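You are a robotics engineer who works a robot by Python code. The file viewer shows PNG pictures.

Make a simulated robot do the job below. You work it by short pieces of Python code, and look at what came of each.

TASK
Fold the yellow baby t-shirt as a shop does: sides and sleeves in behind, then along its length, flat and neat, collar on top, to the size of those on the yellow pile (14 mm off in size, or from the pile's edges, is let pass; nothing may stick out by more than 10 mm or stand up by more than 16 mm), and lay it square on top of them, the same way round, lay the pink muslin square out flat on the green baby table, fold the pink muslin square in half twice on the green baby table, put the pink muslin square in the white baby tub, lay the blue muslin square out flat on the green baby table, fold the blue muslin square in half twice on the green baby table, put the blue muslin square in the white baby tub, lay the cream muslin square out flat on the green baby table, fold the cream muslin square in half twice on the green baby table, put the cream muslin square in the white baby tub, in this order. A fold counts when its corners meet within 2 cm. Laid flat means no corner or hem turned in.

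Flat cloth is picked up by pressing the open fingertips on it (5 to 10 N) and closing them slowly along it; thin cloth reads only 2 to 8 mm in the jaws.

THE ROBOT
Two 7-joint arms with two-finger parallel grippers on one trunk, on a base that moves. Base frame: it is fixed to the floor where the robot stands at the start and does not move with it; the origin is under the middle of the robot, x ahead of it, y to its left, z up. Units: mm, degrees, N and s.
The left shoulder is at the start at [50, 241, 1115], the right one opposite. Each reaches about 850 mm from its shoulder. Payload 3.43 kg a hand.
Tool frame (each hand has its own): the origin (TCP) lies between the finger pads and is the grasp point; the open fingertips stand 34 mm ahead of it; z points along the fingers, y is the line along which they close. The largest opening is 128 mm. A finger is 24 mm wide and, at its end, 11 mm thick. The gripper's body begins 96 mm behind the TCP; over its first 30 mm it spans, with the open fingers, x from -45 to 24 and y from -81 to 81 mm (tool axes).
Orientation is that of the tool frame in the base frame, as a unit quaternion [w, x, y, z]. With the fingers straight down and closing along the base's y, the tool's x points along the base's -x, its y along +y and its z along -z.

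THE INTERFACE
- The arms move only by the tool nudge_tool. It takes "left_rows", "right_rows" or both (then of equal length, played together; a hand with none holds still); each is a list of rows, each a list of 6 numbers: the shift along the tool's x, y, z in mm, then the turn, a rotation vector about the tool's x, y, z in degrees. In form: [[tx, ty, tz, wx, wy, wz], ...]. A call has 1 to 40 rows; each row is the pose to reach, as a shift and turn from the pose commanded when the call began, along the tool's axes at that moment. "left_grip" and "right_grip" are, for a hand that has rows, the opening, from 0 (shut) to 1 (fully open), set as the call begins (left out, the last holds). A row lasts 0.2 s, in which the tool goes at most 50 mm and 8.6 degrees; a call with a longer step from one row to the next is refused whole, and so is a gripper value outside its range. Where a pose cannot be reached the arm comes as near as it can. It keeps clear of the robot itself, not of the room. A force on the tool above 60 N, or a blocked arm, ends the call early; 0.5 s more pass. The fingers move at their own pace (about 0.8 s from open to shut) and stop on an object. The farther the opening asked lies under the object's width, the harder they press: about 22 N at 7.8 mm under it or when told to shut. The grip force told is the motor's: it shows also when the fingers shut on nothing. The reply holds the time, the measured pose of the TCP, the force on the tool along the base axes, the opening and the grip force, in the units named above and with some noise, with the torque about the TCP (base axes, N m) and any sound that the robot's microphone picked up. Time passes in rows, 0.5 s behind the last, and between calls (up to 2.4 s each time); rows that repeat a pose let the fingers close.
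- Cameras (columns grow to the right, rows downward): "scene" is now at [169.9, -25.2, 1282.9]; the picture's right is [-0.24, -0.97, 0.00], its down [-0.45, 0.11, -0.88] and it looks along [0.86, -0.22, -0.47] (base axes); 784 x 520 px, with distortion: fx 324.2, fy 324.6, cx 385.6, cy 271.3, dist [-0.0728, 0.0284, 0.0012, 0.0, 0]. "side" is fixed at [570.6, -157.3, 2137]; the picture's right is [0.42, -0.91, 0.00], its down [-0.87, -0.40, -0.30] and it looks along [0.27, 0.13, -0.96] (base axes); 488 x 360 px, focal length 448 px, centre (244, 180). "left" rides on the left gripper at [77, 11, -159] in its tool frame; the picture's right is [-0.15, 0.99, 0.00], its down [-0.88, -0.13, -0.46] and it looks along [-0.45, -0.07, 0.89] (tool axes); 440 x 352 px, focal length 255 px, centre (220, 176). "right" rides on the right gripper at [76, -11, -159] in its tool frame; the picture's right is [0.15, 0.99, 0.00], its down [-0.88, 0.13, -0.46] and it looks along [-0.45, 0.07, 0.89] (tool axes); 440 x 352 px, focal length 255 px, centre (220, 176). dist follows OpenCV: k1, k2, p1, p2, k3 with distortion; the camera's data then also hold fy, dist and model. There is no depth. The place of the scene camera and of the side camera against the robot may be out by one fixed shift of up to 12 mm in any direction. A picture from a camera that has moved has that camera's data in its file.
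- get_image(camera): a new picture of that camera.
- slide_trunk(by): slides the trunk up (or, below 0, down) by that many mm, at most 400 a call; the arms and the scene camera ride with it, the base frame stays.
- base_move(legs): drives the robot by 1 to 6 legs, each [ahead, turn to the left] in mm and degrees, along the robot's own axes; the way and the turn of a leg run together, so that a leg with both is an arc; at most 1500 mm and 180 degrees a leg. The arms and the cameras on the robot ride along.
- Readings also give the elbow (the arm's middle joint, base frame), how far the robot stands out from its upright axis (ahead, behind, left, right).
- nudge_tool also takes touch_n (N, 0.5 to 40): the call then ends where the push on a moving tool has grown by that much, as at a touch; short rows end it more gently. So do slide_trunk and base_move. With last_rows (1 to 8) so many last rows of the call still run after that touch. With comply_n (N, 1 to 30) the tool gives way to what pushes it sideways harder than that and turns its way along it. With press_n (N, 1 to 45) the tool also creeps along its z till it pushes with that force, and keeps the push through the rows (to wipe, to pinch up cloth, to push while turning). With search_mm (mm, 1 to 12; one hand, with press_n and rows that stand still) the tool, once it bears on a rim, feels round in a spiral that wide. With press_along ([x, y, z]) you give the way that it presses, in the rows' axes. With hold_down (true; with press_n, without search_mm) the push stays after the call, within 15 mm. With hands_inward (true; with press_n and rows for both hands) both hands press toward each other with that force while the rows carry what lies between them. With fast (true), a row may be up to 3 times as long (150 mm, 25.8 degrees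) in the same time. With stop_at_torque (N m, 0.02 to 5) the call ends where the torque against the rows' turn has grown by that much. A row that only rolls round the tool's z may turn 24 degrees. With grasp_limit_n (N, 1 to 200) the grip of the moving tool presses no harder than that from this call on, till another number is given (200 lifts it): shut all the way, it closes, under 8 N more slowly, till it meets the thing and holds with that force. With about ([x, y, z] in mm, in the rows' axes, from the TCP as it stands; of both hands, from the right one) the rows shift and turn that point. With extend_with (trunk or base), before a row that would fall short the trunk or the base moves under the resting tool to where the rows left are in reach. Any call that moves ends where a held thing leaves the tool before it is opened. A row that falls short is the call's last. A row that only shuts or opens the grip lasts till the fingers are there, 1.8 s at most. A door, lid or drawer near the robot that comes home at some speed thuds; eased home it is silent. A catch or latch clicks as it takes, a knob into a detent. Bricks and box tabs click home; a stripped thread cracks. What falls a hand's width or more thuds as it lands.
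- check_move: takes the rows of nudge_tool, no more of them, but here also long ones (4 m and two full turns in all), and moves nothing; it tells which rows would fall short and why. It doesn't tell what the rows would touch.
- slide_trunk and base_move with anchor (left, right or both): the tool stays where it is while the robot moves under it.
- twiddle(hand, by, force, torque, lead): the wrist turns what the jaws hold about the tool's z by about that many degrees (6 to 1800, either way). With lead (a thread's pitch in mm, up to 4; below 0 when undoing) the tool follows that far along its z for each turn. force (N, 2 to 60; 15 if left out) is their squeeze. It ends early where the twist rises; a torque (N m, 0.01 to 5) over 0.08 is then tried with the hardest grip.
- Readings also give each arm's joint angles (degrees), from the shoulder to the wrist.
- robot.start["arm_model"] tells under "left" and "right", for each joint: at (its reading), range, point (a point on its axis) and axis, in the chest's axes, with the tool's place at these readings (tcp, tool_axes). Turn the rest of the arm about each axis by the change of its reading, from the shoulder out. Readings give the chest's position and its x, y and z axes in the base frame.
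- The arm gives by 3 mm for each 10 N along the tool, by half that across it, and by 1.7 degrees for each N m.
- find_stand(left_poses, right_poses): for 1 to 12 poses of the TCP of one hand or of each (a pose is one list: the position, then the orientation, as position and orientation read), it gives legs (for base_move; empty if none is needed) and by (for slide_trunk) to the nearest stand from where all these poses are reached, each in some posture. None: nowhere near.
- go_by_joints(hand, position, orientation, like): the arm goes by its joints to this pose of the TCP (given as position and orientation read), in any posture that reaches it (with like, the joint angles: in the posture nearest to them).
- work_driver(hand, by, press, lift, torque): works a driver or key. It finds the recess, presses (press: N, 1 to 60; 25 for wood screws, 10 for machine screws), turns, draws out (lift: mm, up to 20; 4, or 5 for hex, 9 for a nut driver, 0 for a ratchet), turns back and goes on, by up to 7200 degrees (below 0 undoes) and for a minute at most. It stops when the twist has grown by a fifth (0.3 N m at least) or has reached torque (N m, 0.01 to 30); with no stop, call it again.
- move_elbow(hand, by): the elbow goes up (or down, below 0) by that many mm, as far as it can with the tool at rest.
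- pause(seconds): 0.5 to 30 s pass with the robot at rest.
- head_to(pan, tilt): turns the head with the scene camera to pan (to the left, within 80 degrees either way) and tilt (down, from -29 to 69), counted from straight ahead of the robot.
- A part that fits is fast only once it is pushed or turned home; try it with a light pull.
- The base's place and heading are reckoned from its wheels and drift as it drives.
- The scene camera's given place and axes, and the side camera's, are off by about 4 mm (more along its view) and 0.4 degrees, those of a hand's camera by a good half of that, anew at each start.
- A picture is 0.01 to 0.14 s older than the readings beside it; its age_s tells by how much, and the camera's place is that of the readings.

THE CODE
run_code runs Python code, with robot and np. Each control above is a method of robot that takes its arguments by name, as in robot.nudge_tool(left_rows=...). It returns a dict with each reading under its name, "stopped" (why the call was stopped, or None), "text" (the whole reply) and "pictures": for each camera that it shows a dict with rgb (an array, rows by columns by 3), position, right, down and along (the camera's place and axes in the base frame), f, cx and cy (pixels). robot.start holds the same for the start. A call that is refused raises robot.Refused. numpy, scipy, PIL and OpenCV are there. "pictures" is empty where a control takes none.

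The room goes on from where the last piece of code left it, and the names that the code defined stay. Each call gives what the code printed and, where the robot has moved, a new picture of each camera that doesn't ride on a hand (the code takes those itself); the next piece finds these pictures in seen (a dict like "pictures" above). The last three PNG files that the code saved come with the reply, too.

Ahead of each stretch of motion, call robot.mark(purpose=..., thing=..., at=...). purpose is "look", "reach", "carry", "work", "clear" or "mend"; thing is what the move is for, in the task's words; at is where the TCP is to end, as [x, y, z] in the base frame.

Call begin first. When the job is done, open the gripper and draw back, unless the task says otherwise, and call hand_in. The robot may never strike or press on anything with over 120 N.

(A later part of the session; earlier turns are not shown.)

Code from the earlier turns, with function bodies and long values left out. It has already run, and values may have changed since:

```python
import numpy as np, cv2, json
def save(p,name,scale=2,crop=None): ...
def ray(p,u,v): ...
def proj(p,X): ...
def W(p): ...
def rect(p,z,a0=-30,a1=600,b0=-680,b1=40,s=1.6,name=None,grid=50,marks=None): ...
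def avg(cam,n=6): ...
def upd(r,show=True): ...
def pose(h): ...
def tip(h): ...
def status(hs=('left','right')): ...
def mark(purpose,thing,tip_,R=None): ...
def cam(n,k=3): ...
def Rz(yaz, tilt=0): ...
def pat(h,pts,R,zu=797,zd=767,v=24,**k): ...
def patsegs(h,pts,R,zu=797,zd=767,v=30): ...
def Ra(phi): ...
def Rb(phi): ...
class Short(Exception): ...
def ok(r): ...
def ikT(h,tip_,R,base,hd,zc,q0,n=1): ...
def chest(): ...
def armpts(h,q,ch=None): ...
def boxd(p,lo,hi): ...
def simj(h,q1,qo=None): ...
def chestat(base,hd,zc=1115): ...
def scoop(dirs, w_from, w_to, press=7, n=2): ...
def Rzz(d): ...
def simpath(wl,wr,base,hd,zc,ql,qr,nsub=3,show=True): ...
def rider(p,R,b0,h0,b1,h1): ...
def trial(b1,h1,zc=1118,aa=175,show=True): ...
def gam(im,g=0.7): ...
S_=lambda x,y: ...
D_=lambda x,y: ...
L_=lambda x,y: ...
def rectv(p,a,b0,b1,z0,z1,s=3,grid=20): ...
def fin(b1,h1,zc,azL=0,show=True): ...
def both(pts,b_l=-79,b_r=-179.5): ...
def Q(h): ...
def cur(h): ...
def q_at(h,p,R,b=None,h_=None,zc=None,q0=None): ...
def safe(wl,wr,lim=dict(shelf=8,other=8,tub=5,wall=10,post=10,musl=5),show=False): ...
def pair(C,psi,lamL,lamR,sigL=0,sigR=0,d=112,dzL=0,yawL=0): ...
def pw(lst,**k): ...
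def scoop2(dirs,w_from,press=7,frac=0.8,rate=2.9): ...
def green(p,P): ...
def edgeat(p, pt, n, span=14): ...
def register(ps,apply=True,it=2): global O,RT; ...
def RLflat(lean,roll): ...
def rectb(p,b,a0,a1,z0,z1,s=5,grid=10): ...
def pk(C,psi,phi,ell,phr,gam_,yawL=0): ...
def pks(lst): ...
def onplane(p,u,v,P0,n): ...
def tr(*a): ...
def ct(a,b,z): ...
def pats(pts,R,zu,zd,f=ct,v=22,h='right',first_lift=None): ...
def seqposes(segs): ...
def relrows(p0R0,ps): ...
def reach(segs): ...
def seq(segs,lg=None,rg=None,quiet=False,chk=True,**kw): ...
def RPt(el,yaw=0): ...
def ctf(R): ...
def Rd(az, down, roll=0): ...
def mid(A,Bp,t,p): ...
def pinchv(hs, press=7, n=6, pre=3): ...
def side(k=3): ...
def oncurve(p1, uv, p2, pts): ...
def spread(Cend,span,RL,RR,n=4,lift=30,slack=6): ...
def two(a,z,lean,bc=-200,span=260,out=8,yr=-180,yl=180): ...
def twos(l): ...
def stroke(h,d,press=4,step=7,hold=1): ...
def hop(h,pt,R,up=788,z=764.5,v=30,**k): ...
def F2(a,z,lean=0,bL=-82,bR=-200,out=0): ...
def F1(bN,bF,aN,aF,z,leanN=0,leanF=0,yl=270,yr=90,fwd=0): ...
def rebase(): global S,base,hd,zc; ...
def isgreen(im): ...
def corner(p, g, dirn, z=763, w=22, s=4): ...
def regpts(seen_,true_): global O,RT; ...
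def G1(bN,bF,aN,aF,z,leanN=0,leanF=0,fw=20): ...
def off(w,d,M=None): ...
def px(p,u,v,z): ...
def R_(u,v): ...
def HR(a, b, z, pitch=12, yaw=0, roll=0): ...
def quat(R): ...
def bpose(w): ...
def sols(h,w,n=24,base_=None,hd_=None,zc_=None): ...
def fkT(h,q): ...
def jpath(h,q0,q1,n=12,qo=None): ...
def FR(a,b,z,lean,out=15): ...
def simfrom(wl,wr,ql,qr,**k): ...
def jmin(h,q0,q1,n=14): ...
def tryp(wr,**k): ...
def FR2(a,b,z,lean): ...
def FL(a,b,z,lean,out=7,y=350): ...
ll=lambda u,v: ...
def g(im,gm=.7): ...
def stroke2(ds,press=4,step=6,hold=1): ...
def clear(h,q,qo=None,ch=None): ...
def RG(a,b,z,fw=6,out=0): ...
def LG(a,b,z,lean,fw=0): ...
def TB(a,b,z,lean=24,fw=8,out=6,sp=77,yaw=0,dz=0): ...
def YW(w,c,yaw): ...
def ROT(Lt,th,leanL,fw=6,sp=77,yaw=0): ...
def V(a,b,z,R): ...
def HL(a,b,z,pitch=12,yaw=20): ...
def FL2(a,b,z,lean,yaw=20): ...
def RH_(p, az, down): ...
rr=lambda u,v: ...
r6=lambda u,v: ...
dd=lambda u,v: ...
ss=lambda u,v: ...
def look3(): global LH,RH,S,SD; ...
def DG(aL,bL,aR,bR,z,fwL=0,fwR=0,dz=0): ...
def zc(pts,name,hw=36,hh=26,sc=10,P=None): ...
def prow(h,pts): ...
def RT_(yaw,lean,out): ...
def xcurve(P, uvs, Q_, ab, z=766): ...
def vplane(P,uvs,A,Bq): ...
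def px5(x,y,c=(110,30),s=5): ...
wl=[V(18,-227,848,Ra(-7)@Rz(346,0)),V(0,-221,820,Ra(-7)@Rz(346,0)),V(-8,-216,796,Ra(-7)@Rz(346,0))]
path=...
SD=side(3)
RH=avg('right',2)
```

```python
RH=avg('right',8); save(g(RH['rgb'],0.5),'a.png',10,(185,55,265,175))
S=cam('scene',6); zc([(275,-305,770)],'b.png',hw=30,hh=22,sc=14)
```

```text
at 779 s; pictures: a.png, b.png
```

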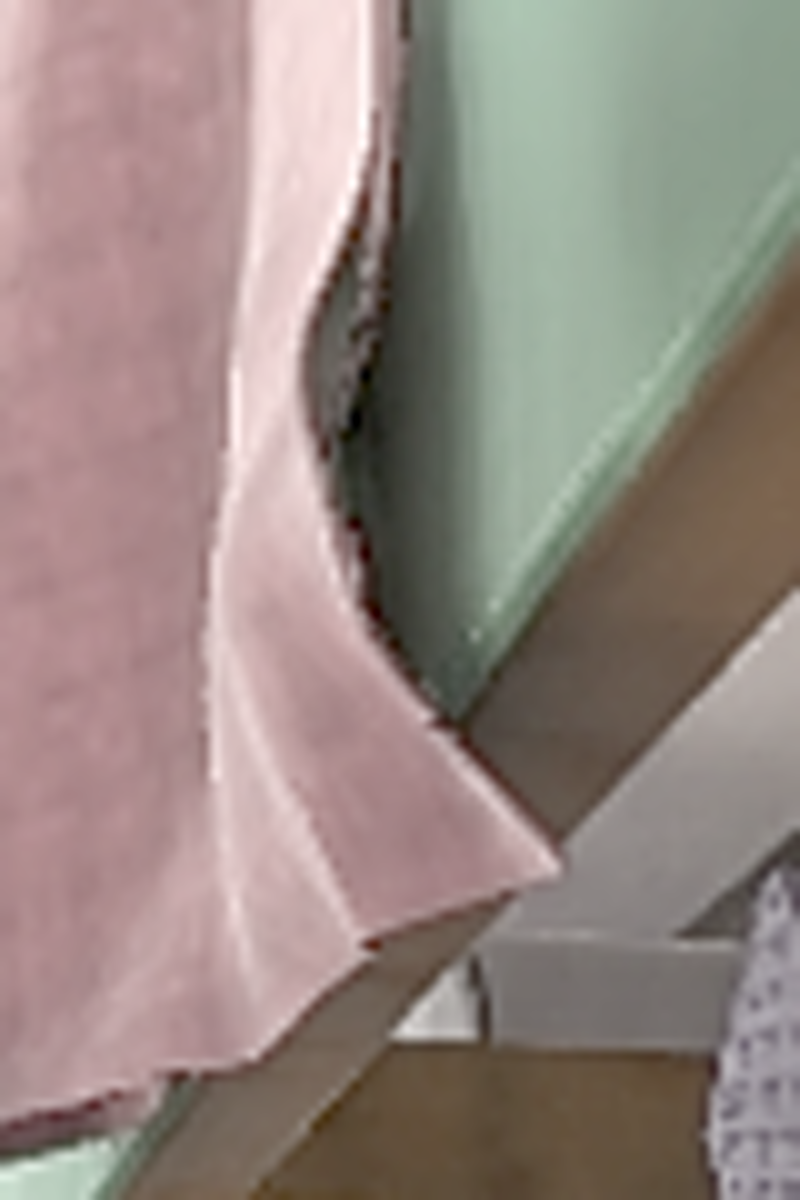

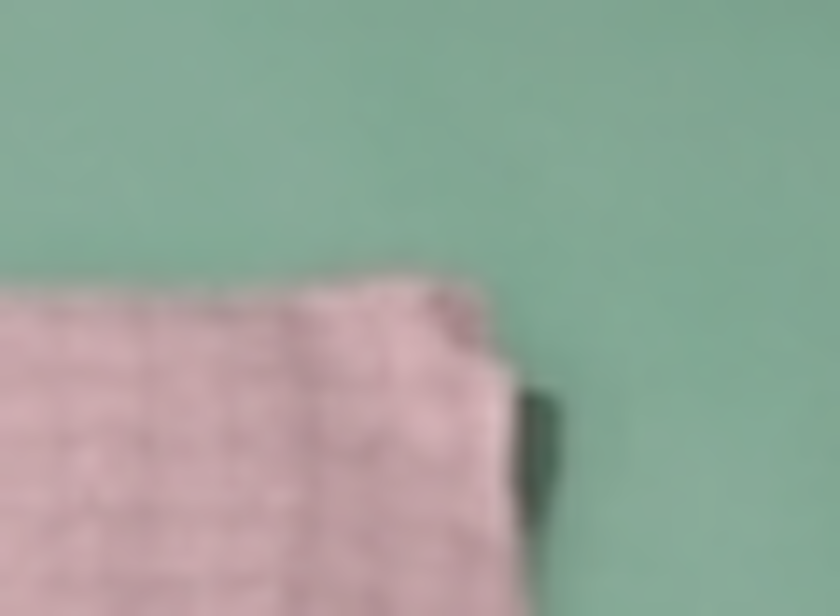

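```python
wl=[V(-29,-212,790,Ra(-7)@Rz(346,0))]
mark('mend','pink muslin square',wl[-1][0],wl[-1][1])
safe(wl,None); seq([dict(left=wl,v=7)],quiet=True)
RH=avg('right',4); SD=side(3)
save(g(RH['rgb'],0.6),'a.png',7,(160,50,300,190))
rect(SD,765,a0=-60,a1=310,b0=-360,b1=-150,s=3,grid=20,name='b.png'); status()
```

```text
{'shelf': 295.0, 'musl': 342.0, 'tub': 97.0, 'table': 10.0, 'wall': 492.0, 'post': 482.0, 'pile': 355.0, 'other': 67.0}
left tip [ -29.3 -211.8  789.9] z [-0.0, -0.12, -0.99] w 1.6 gf 22.6 F [ 0.9 -0.1  1.2] q [45.0, 10.0, -86.0, 118.0, -132.0, 98.0, 171.0] el [-18. 113. 993.]
right tip [ -16.1 -305.8  767.9] z [0.66, 0.72, -0.21] w 62.0 gf 0.0 F [ 0.6 -1.1 -1.4] q [10.0, 63.0, -106.0, 107.0, -110.0, -61.0, 46.0] el [-133. -685. 1053.]
at 781 s; pictures: scene, side, a.png, b.png
```

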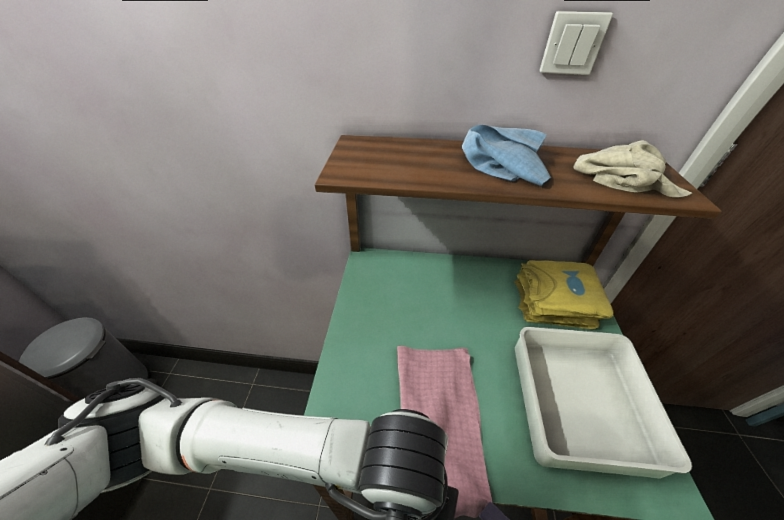

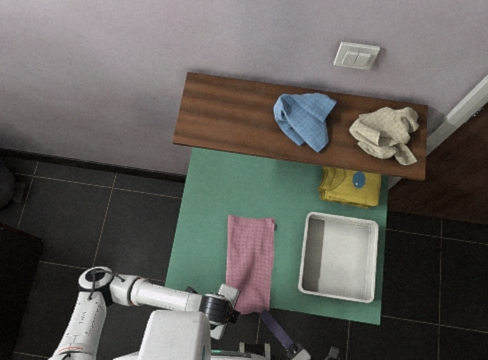

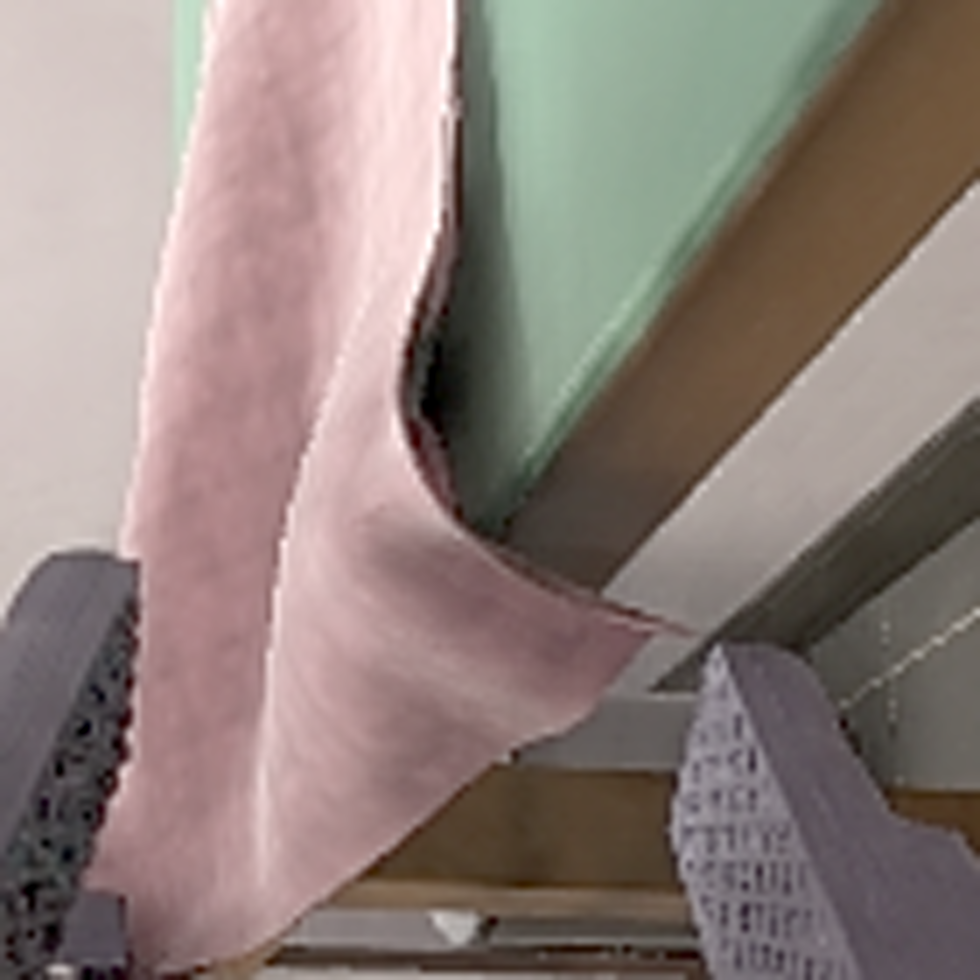

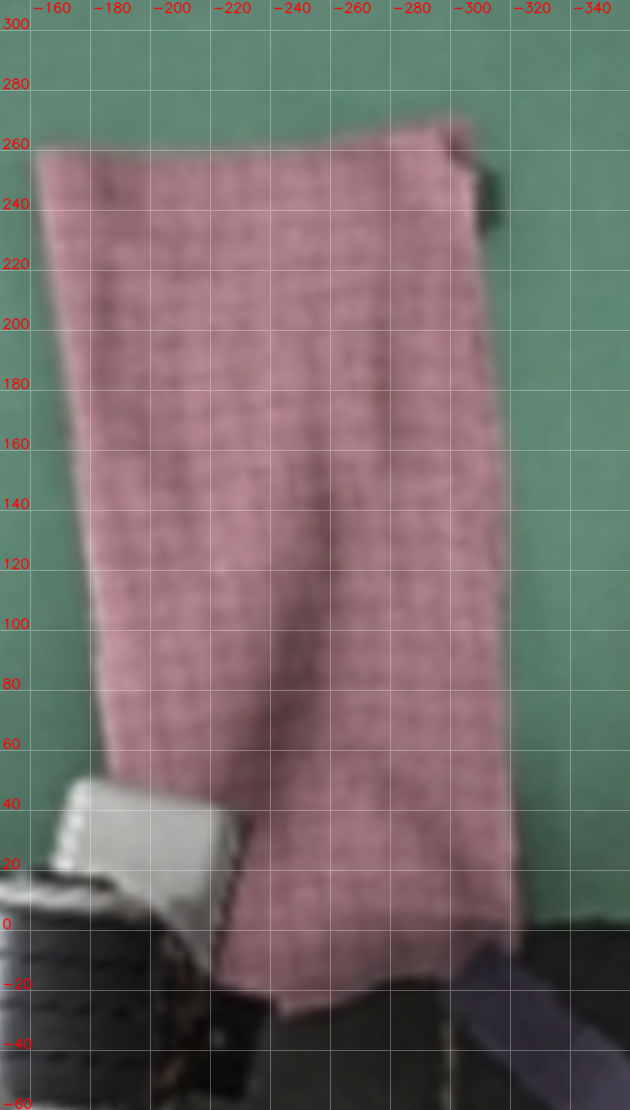

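```python
mark('mend','pink muslin square',tip('left'),pose('left')[1])
r=upd(robot.base_move(legs=[[-55,0]],anchor='left')); print(r['stopped'])
rebase(); status()
```

```text
None
n 27 shift [-0.1 -0.5] deg 0.05 res 0.16
n 27 shift [ 0. -0.] deg -0.01 res 0.23
[-313.8 -192.2] 6.0 1209.6
left tip [ -29.8 -211.5  789.9] z [0.0, -0.12, -0.99] w 1.6 gf 22.4 F [-0.3 -1.1  1.8] q [48.0, 11.0, -82.0, 111.0, -129.0, 96.0, 163.0] el [ -62.  115. 1007.]
right tip [ -71.5 -311.1  767.9] z [0.66, 0.72, -0.21] w 62.0 gf 0.1 F [ 0.5 -2.1 -1.5] q [10.0, 63.0, -106.0, 107.0, -110.0, -61.0, 46.0] el [-190. -691. 1053.]
at 783 s; pictures: scene, side
```

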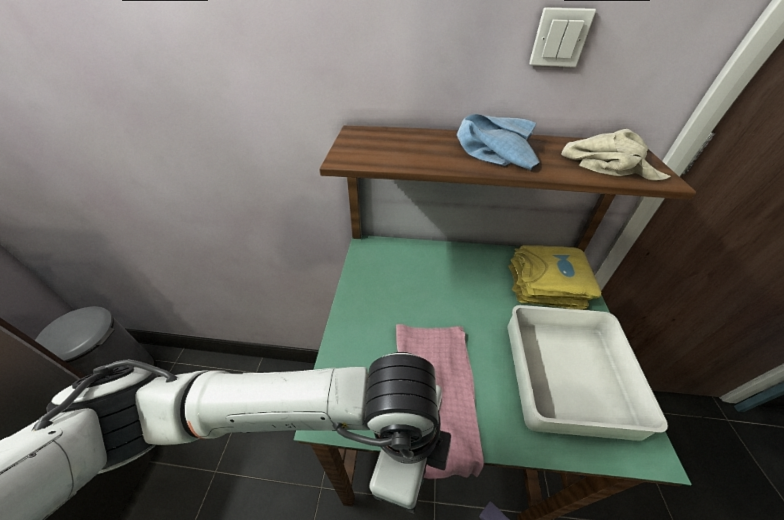

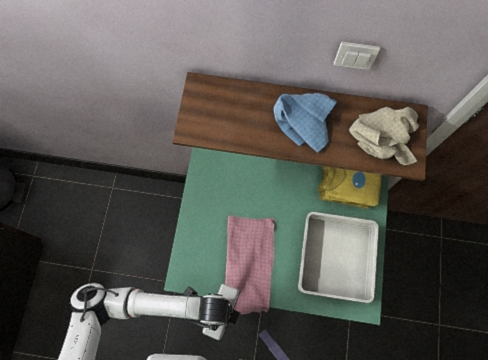

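```python
wl=[V(-23,-219,825,Ra(-7)@Rz(346,0)),V(-6,-231,862,Ra(-7)@Rz(346,0))]
for y0 in (48,51,54):
    path=[HR(-72,-305,780,12,y0,16),HR(-68,-298,792,12,y0+1,36)]
    N,t=reach([dict(left=wl,right=path,v=12)]); print(y0,N,t)
    if 'every row' in t: break
mark('work','pink muslin square',wl[-1][0],wl[-1][1])
safe(wl,path); seq([dict(left=wl,right=path,v=14)],rg=50)
S=cam('scene',3); SD=side(3); RH=avg('right',2)
save(g(RH['rgb'],0.7),'a.png',5,(110,30,330,210))
zc([(-10,-280,790)],'c.png',hw=50,hh=36,sc=10)
rect(SD,780,a0=-80,a1=290,b0=-360,b1=-150,s=3,grid=20,name='b.png')
```

```text
48 9 every row is in reach
{'shelf': 285.0, 'musl': 326.0, 'tub': 131.0, 'table': 28.0, 'wall': 490.0, 'post': 484.0, 'pile': 371.0, 'other': 80.0}
t 784.7 rows 8
left tip [  -5.6 -231.1  862.2] z [0.0, -0.12, -0.99] w 1.6 gf 22.2 F [-0.   0.3  0.9] q [55.0, 5.0, -75.0, 109.0, -121.0, 103.0, 164.0] el [ -33.   85. 1036.]
right tip [ -67.5 -298.3  791.6] z [0.64, 0.74, -0.21] w 49.8 gf 0.0 F [ 0.7 -2.2 -1.3] q [13.0, 65.0, -108.0, 113.0, -108.0, -58.0, 79.0] el [-183. -697. 1066.]
Traceback (most recent call last):
  File "code355", line 10, in <module>
    zc([(-10,-280,790)],'c.png',hw=50,hh=36,sc=10)
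    ~~^^^^^^^^^^^^^^^^^^^^^^^^^^^^^^^^^^^^^^^^^^^^
TypeError: 'numpy.float64' object is not callable
at 785 s; pictures: scene, side, a.png
```

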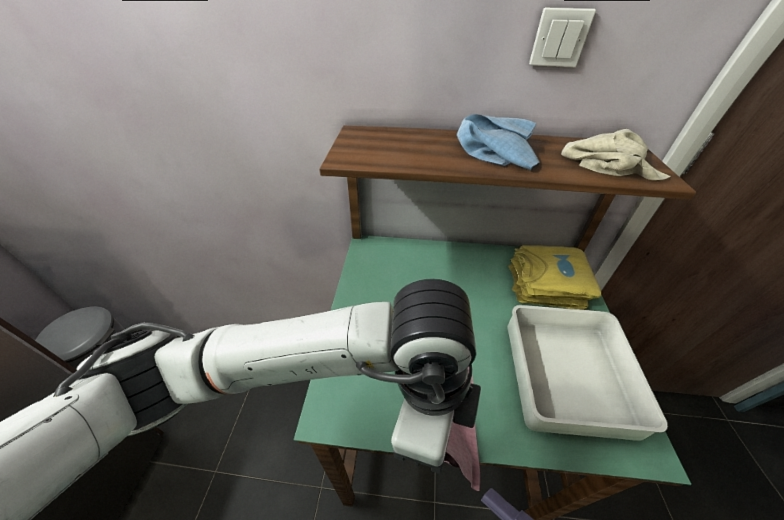

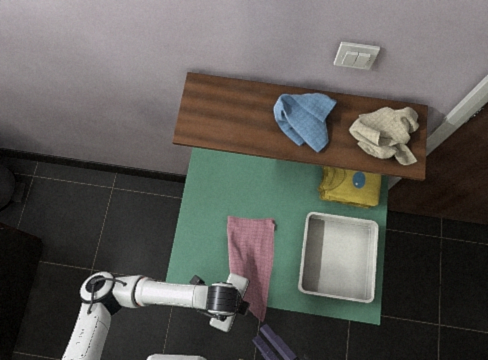

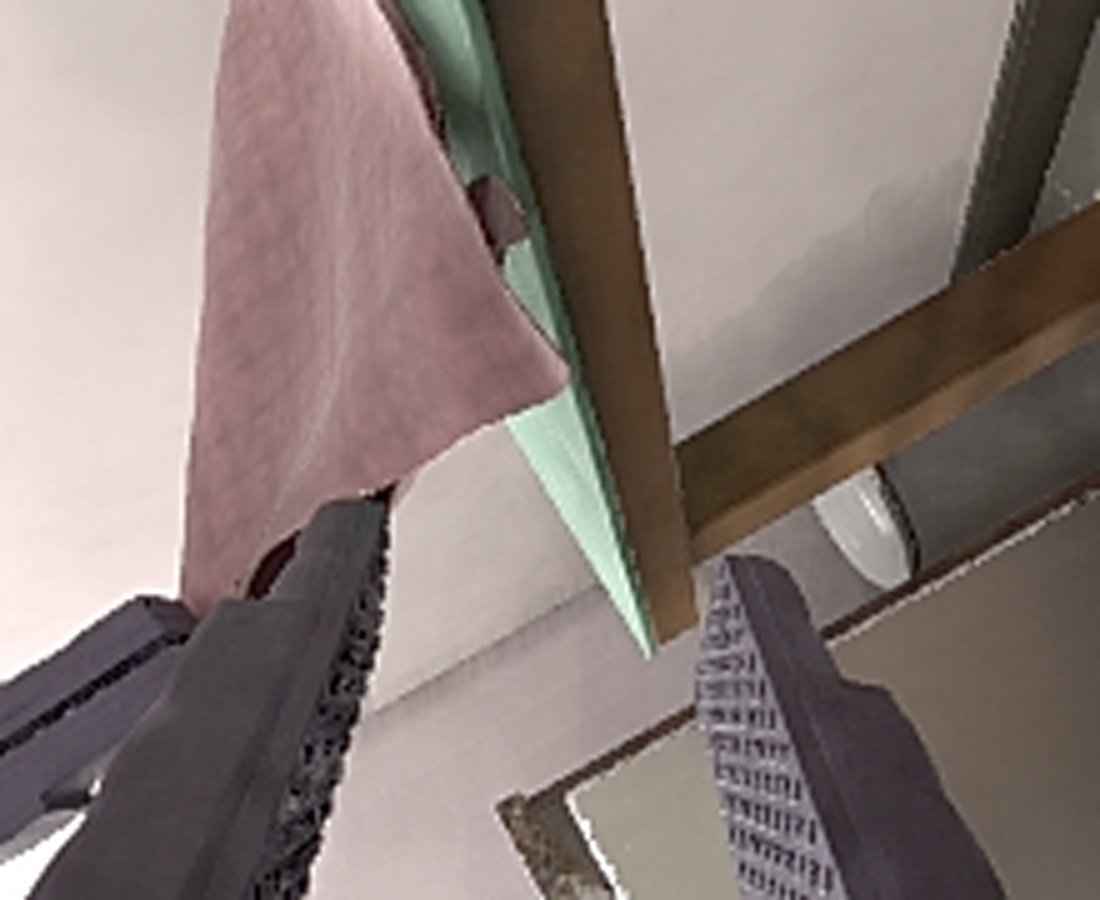

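```python
def zoom(pts,name,hw=36,hh=26,sc=10,P=None):
    P=P or S; o=[]
    for pt in pts:
        uv=proj(P,W(np.array([pt[0],pt[1],pt[2] if len(pt)>2 else 765.])))[0]; u,v=int(uv[0]),int(uv[1])
        im=np.pad(P['rgb'],((100,100),(100,100),(0,0)),mode='edge'); o.append(g(im[v+100-hh:v+100+hh,u+100-hw:u+100+hw],0.7))
    im=np.vstack([np.hstack(o[:2]),np.hstack(o[2:])]) if len(o)==4 else np.hstack(o)
    save(im,name,sc)
wl=[V(6,-236,886,Ra(-7)@Rz(346,0))]
mark('mend','pink muslin square',wl[-1][0],wl[-1][1])
safe(wl,None); seq([dict(left=wl,v=10)])
S=cam('scene',3); SD=side(3); RH=avg('right',3)
save(g(RH['rgb'],0.7),'a.png',5,(110,10,330,190))
zoom([(-10,-280,790)],'c.png',hw=50,hh=36,sc=10)
rect(SD,780,a0=-80,a1=290,b0=-360,b1=-150,s=3,grid=20,name='b.png')
```

```text
{'shelf': 273.0, 'musl': 312.0, 'tub': 130.0, 'table': 63.0, 'wall': 478.0, 'post': 478.0, 'pile': 365.0, 'other': 83.0}
t 786.2 rows 5
left tip [   6.4 -236.2  886.2] z [0.0, -0.12, -0.99] w 1.6 gf 22.4 F [-0.6 -0.6  0.1] q [58.0, 3.0, -72.0, 107.0, -118.0, 106.0, 164.0] el [ -23.   76. 1049.]
at 786 s; pictures: scene, side, a.png, c.png, b.png
```

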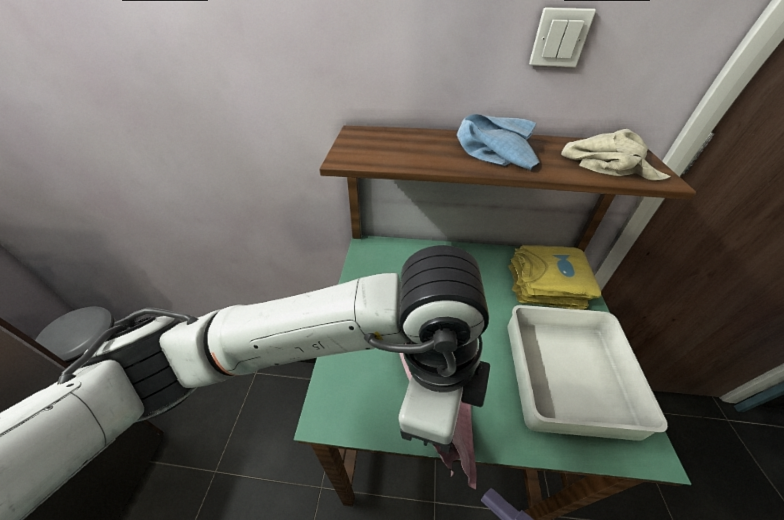

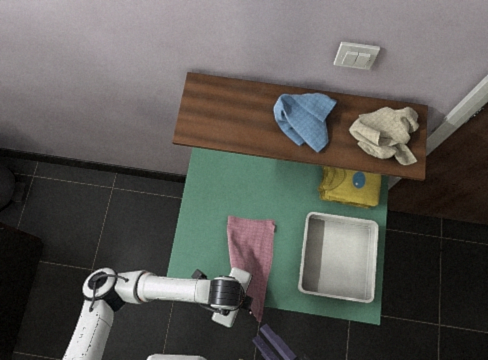

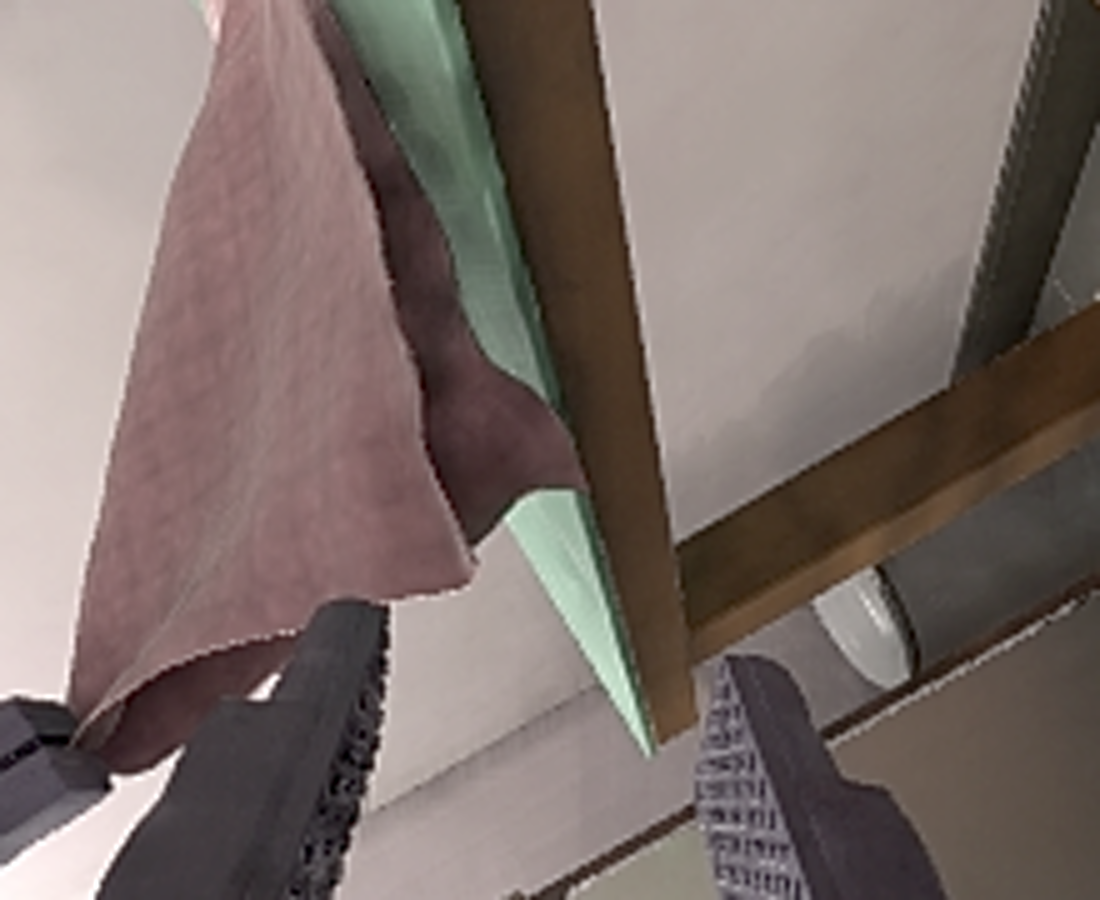

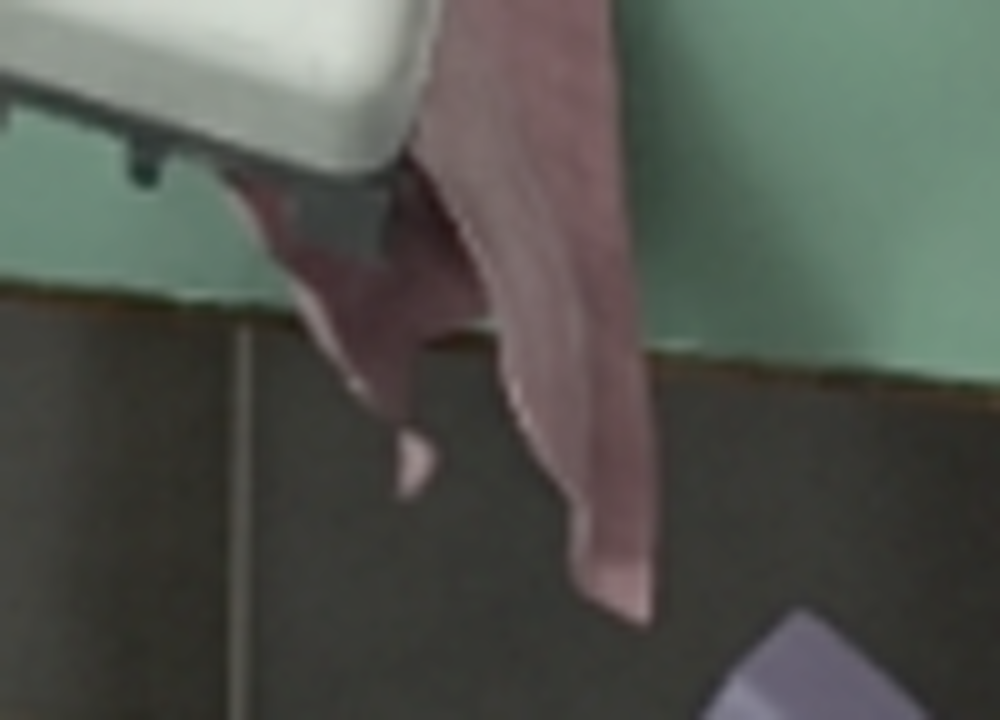

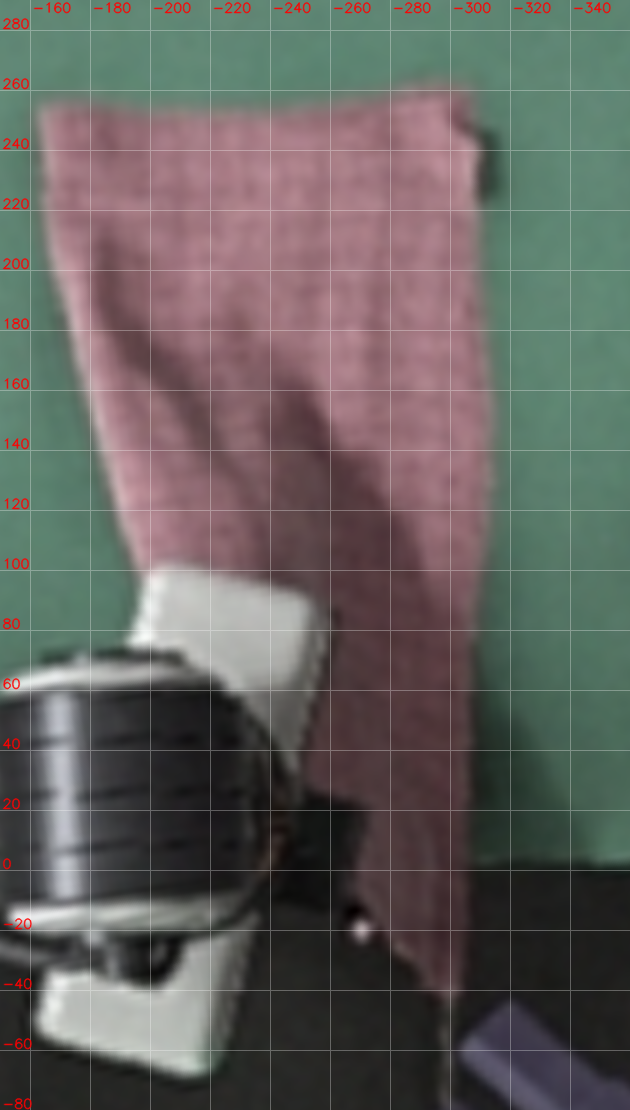

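```python
def HP(a,b,z,pitch,yaw,roll,op):
    R=HR(0,0,0,pitch,yaw,roll)[1]; return (np.array([a,b,z],float)-R[:,1]*op/2,R)
uvS=proj(S,W(np.array([-10,-280,790.])))[0].astype(int)
print('bottom',tr(ray(RH,110+587/5,10+490/5),ray(S,uvS[0]-50+40.5,uvS[1]-36+49.8)),'top',tr(ray(RH,110+472/5,10+580/5),ray(S,uvS[0]-50+64.8,uvS[1]-36+62.5)))
for y0 in (46,49,52,55):
    path=[HP(-70,-290,745,12,y0+2,35,88),HP(-36,-268,742,12,y0+2,35,88),HP(-8,-250,744,12,y0,35,88)]
    rest=[HP(-7,-268,768,12,y0-4,30,88),HP(2,-280,790,12,y0-9,16,88),HP(8,-284,806,12,y0-14,0,88)]
    N,t=reach([dict(right=path+rest,v=12)]); print(y0,N,t)
    if 'every row' in t: break
print([x[0].round() for x in path+rest])
safe(None,path+rest,show=True)
```

```text
bottom (array([ -21.7, -269.5,  764.3]), array([2.4, 2.4])) top (array([ -42.1, -299.8,  793. ]), array([2.1, 2.1]))
46 18 every row is in reach
[array([ -46., -301.,  780.]), array([ -12., -279.,  777.]), array([  15., -262.,  779.]), array([  14., -279.,  805.]), array([  16., -284.,  831.]), array([  16., -279.,  849.])]
Traceback (most recent call last):
  File "code88", line 7, in safe
    with contextlib.redirect_stdout(buf): simpath([cur('left')]+wl,[cur('right')]+wr,b_,h_,c_[2],Q('left'),Q('right'),show=True)
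                                          ~~~~~~~^^^^^^^^^^^^^^^^^^^^^^^^^^^^^^^^^^^^^^^^^^^^^^^^^^^^^^^^^^^^^^^^^^^^^^^^^^^^^^^
  File "code72", line 13, in simpath
    cl=clear('left',ql,qr,ch); cr=clear('right',qr,ql,ch)
  File "code263", line 3, in clear
    p,r=armpts(h,q,ch); out={k:float((boxd(p,*b)-r).min().round()) for k,b in OBS.items()}
        ~~~~~~^^^^^^^^
  File "code58", line 7, in armpts
    hp=(P+HP@R.T)@A.T+c; j=pts@A.T+c
          ~~^~~~
ValueError: matmul: Input operand 0 does not have enough dimensions (has 0, gufunc core with signature (n?,k),(k,m?)->(n?,m?) requires 1)
at 786 s; pictures: scene, side
```

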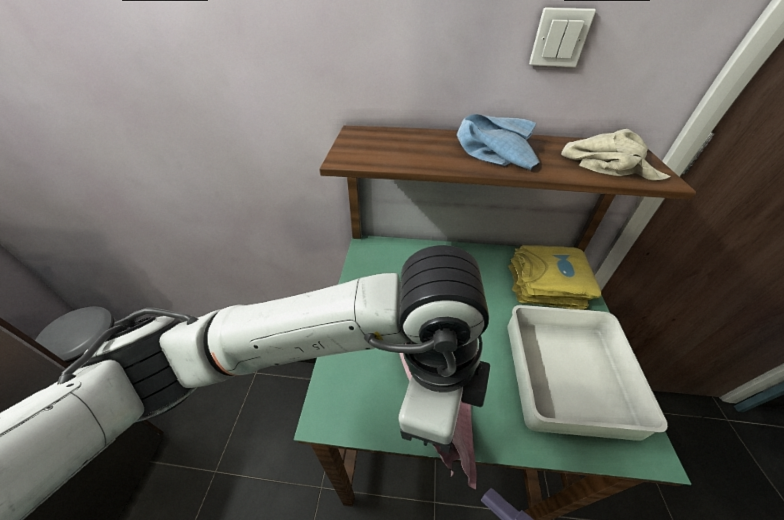

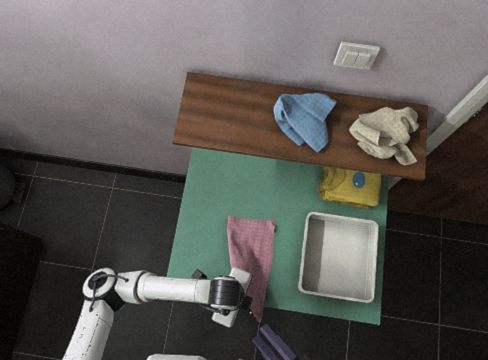

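```python
PAD=HP
HP=np.array([[x,y,34] for x in(-12,12) for y in(-20,20)]+[[x,y,z] for x in(-28,0,24) for y in(-67,-33,0,33,67) for z in(-96,-150)]+[[-47,y,z] for y in(-25,25) for z in(-96,-140)]+[[x,y,z] for x in(60,102) for y in(-28,28) for z in(-150,-195)]+[[0,0,-30],[0,0,-60]],float)
path=[PAD(-70,-290,745,12,48,35,88),PAD(-36,-266,742,12,48,35,88),PAD(-9,-247,744,12,46,35,88)]
mark('reach','pink muslin square',path[-1][0],path[-1][1])
safe(None,path); seq([dict(right=path,v=16)],rg=88)
S=cam('scene',3); SD=side(3); RH=avg('right',3)
save(g(RH['rgb'],0.7),'a.png',4,(80,10,360,230))
zoom([(-10,-280,790)],'c.png',hw=60,hh=46,sc=9)
```

```text
{'shelf': 273.0, 'musl': 312.0, 'tub': 81.0, 'table': 0.0, 'wall': 478.0, 'post': 478.0, 'pile': 344.0, 'other': 86.0}
t 788.6 rows 9
right tip [  14.5 -259.   778.8] z [0.68, 0.7, -0.21] w 88.0 gf 0.1 F [ 0.2 -2.  -0.5] q [18.0, 58.0, -100.0, 110.0, -96.0, -50.0, 75.0] el [-160. -672. 1036.]
at 789 s; pictures: scene, side, a.png, c.png
```

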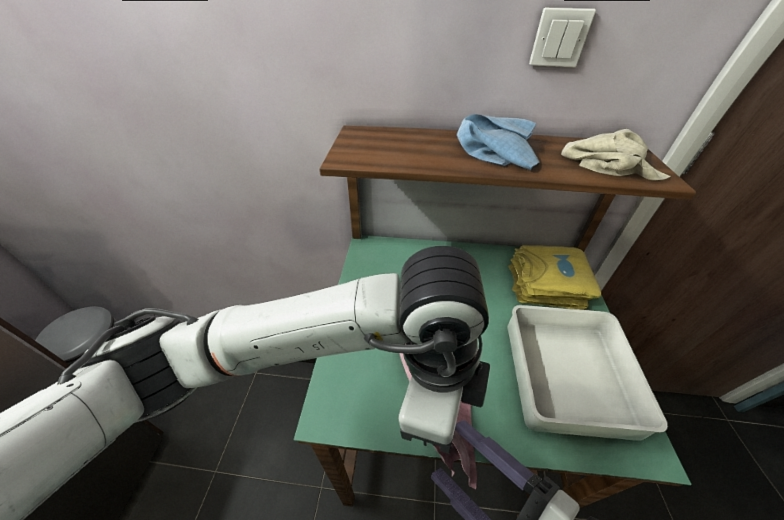

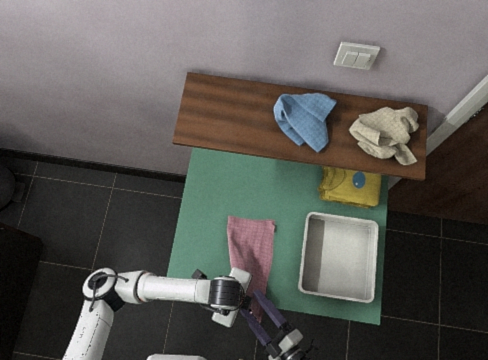

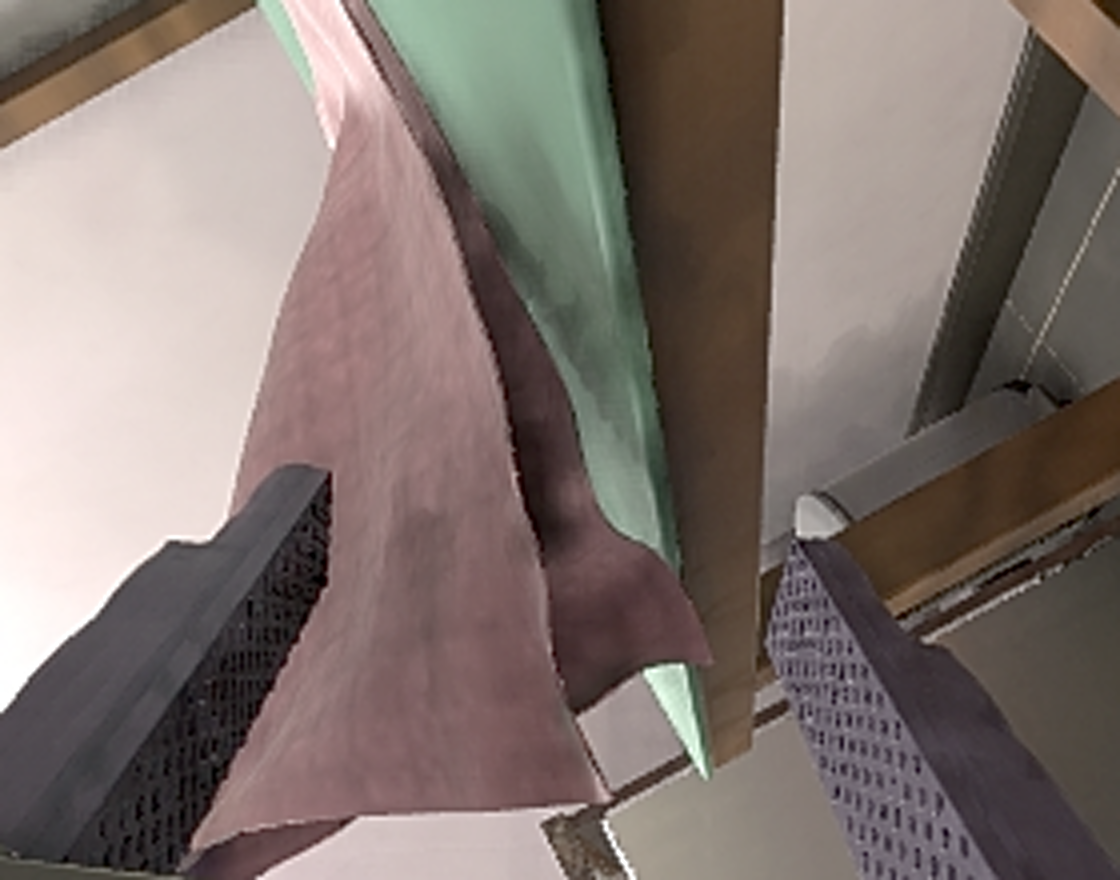

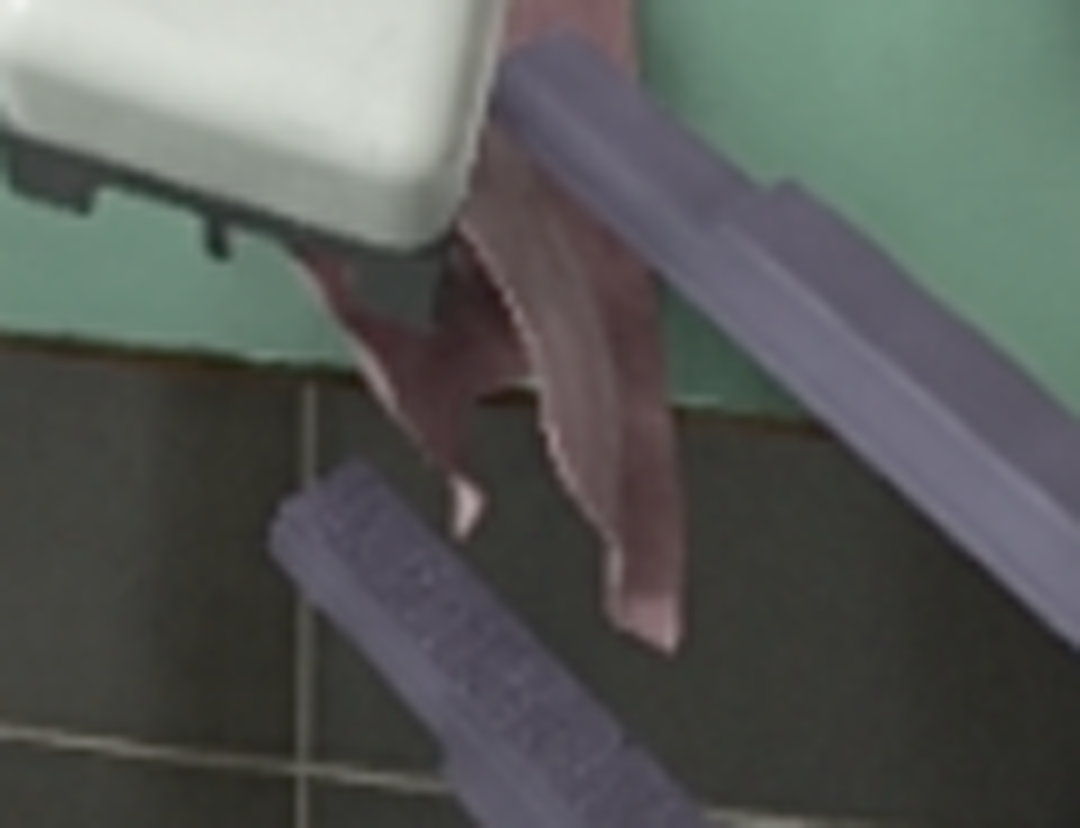

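```python
RLh=Ra(-7)@Rz(346,0)
p1=[PAD(-9,-256,764,12,44,32,88),PAD(-2,-266,784,12,40,22,88)]
l1=[V(6,-236,884,RLh),V(4,-234,872,RLh)]
p2=[PAD(8,-275,797,12,36,10,70),PAD(12,-280,806,12,32,0,50)]
l2=[V(1,-230,852,RLh),V(-2,-224,834,RLh)]
mark('reach','pink muslin square',p2[-1][0],p2[-1][1])
print(reach([dict(left=l1+l2,right=p1+p2,v=10)]))
safe(l1+l2,p1+p2); seq([dict(left=l1,right=p1,v=9)],quiet=True)
RH0=avg('right',1)
S=cam('scene',2); zoom([(-10,-280,790)],'c.png',hw=60,hh=46,sc=9)
save(g(RH0['rgb'],0.7),'a.png',4,(80,10,360,230))
```

```text
(11, 'every row is in reach')
{'shelf': 273.0, 'musl': 312.0, 'tub': 81.0, 'table': 0.0, 'wall': 478.0, 'post': 478.0, 'pile': 340.0, 'other': 20.0}
at 791 s; pictures: scene, side, c.png, a.png
```

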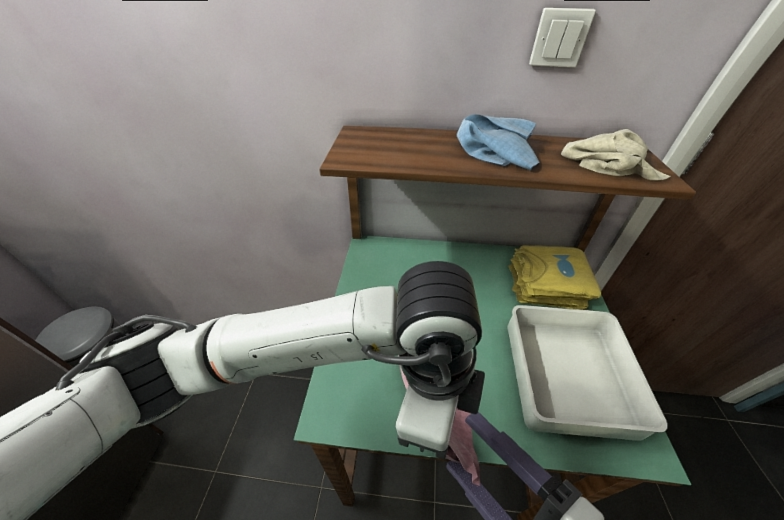

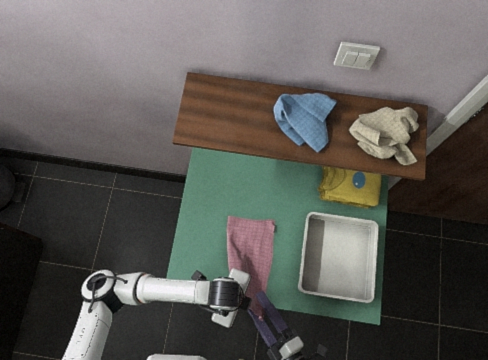

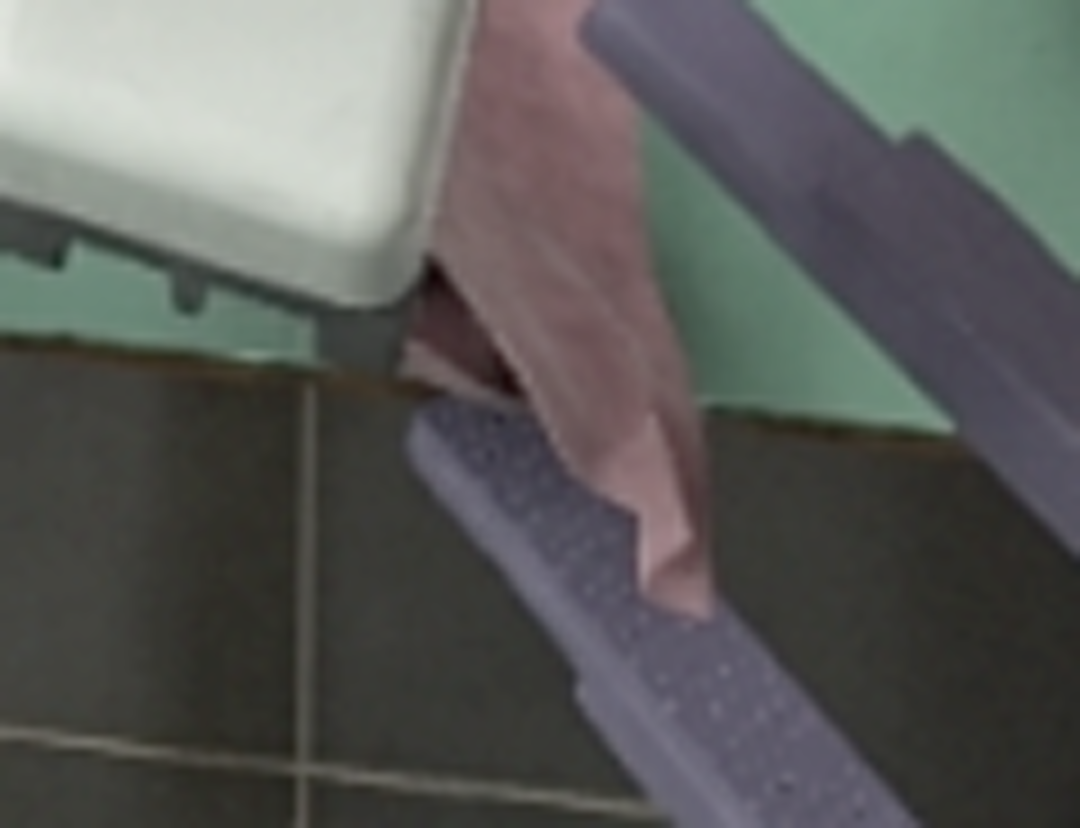

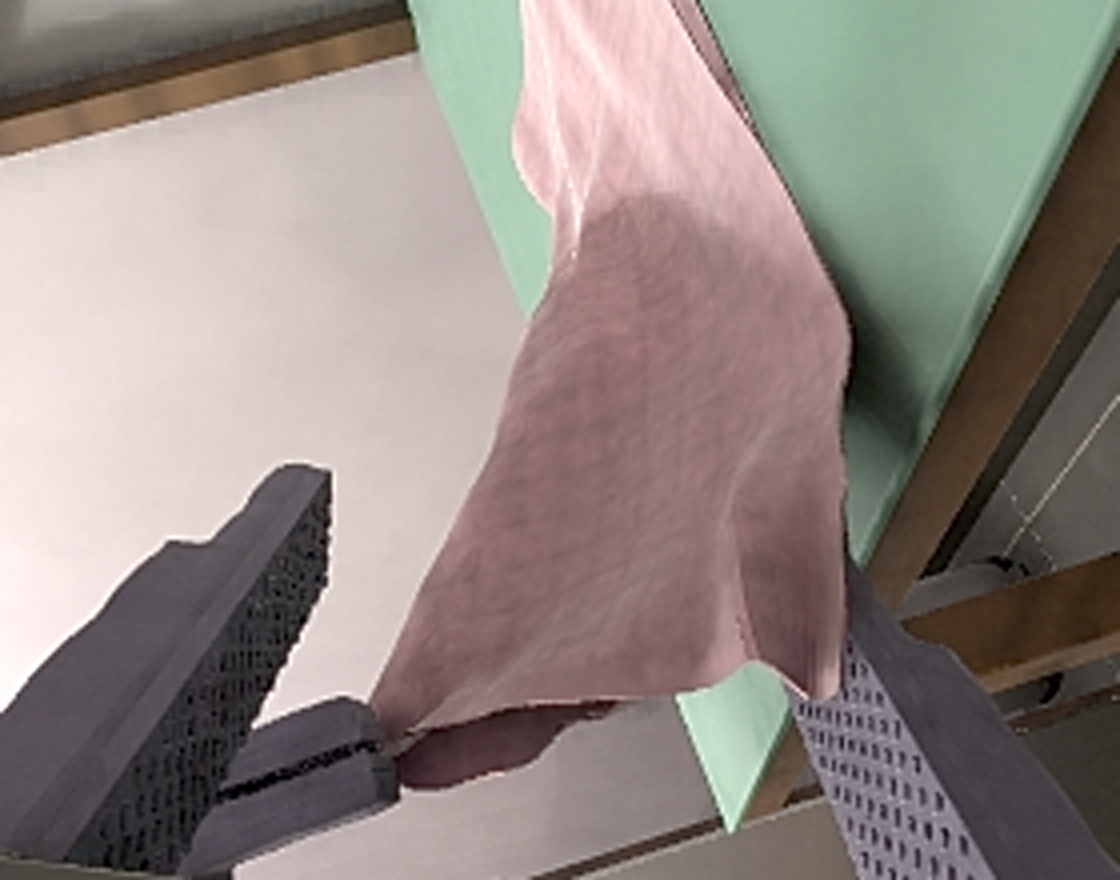

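```python
p1=[PAD(-15,-271,786,12,42,22,88),PAD(-27,-277,786,12,44,22,88)]
N,t=reach([dict(right=p1,v=8)]); print(t)
mark('mend','pink muslin square',p1[-1][0],p1[-1][1])
safe(None,p1); seq([dict(right=p1,v=8)],quiet=True)
RH0=avg('right',3)
S=cam('scene',3); zoom([(-10,-280,790)],'c.png',hw=60,hh=46,sc=9)
save(g(RH0['rgb'],0.7),'a.png',4,(80,10,360,230))
```

```text
every row is in reach
{'shelf': 275.0, 'musl': 314.0, 'tub': 109.0, 'table': 40.0, 'wall': 480.0, 'post': 479.0, 'pile': 339.0, 'other': 32.0}
at 792 s; pictures: scene, side, c.png, a.png
```

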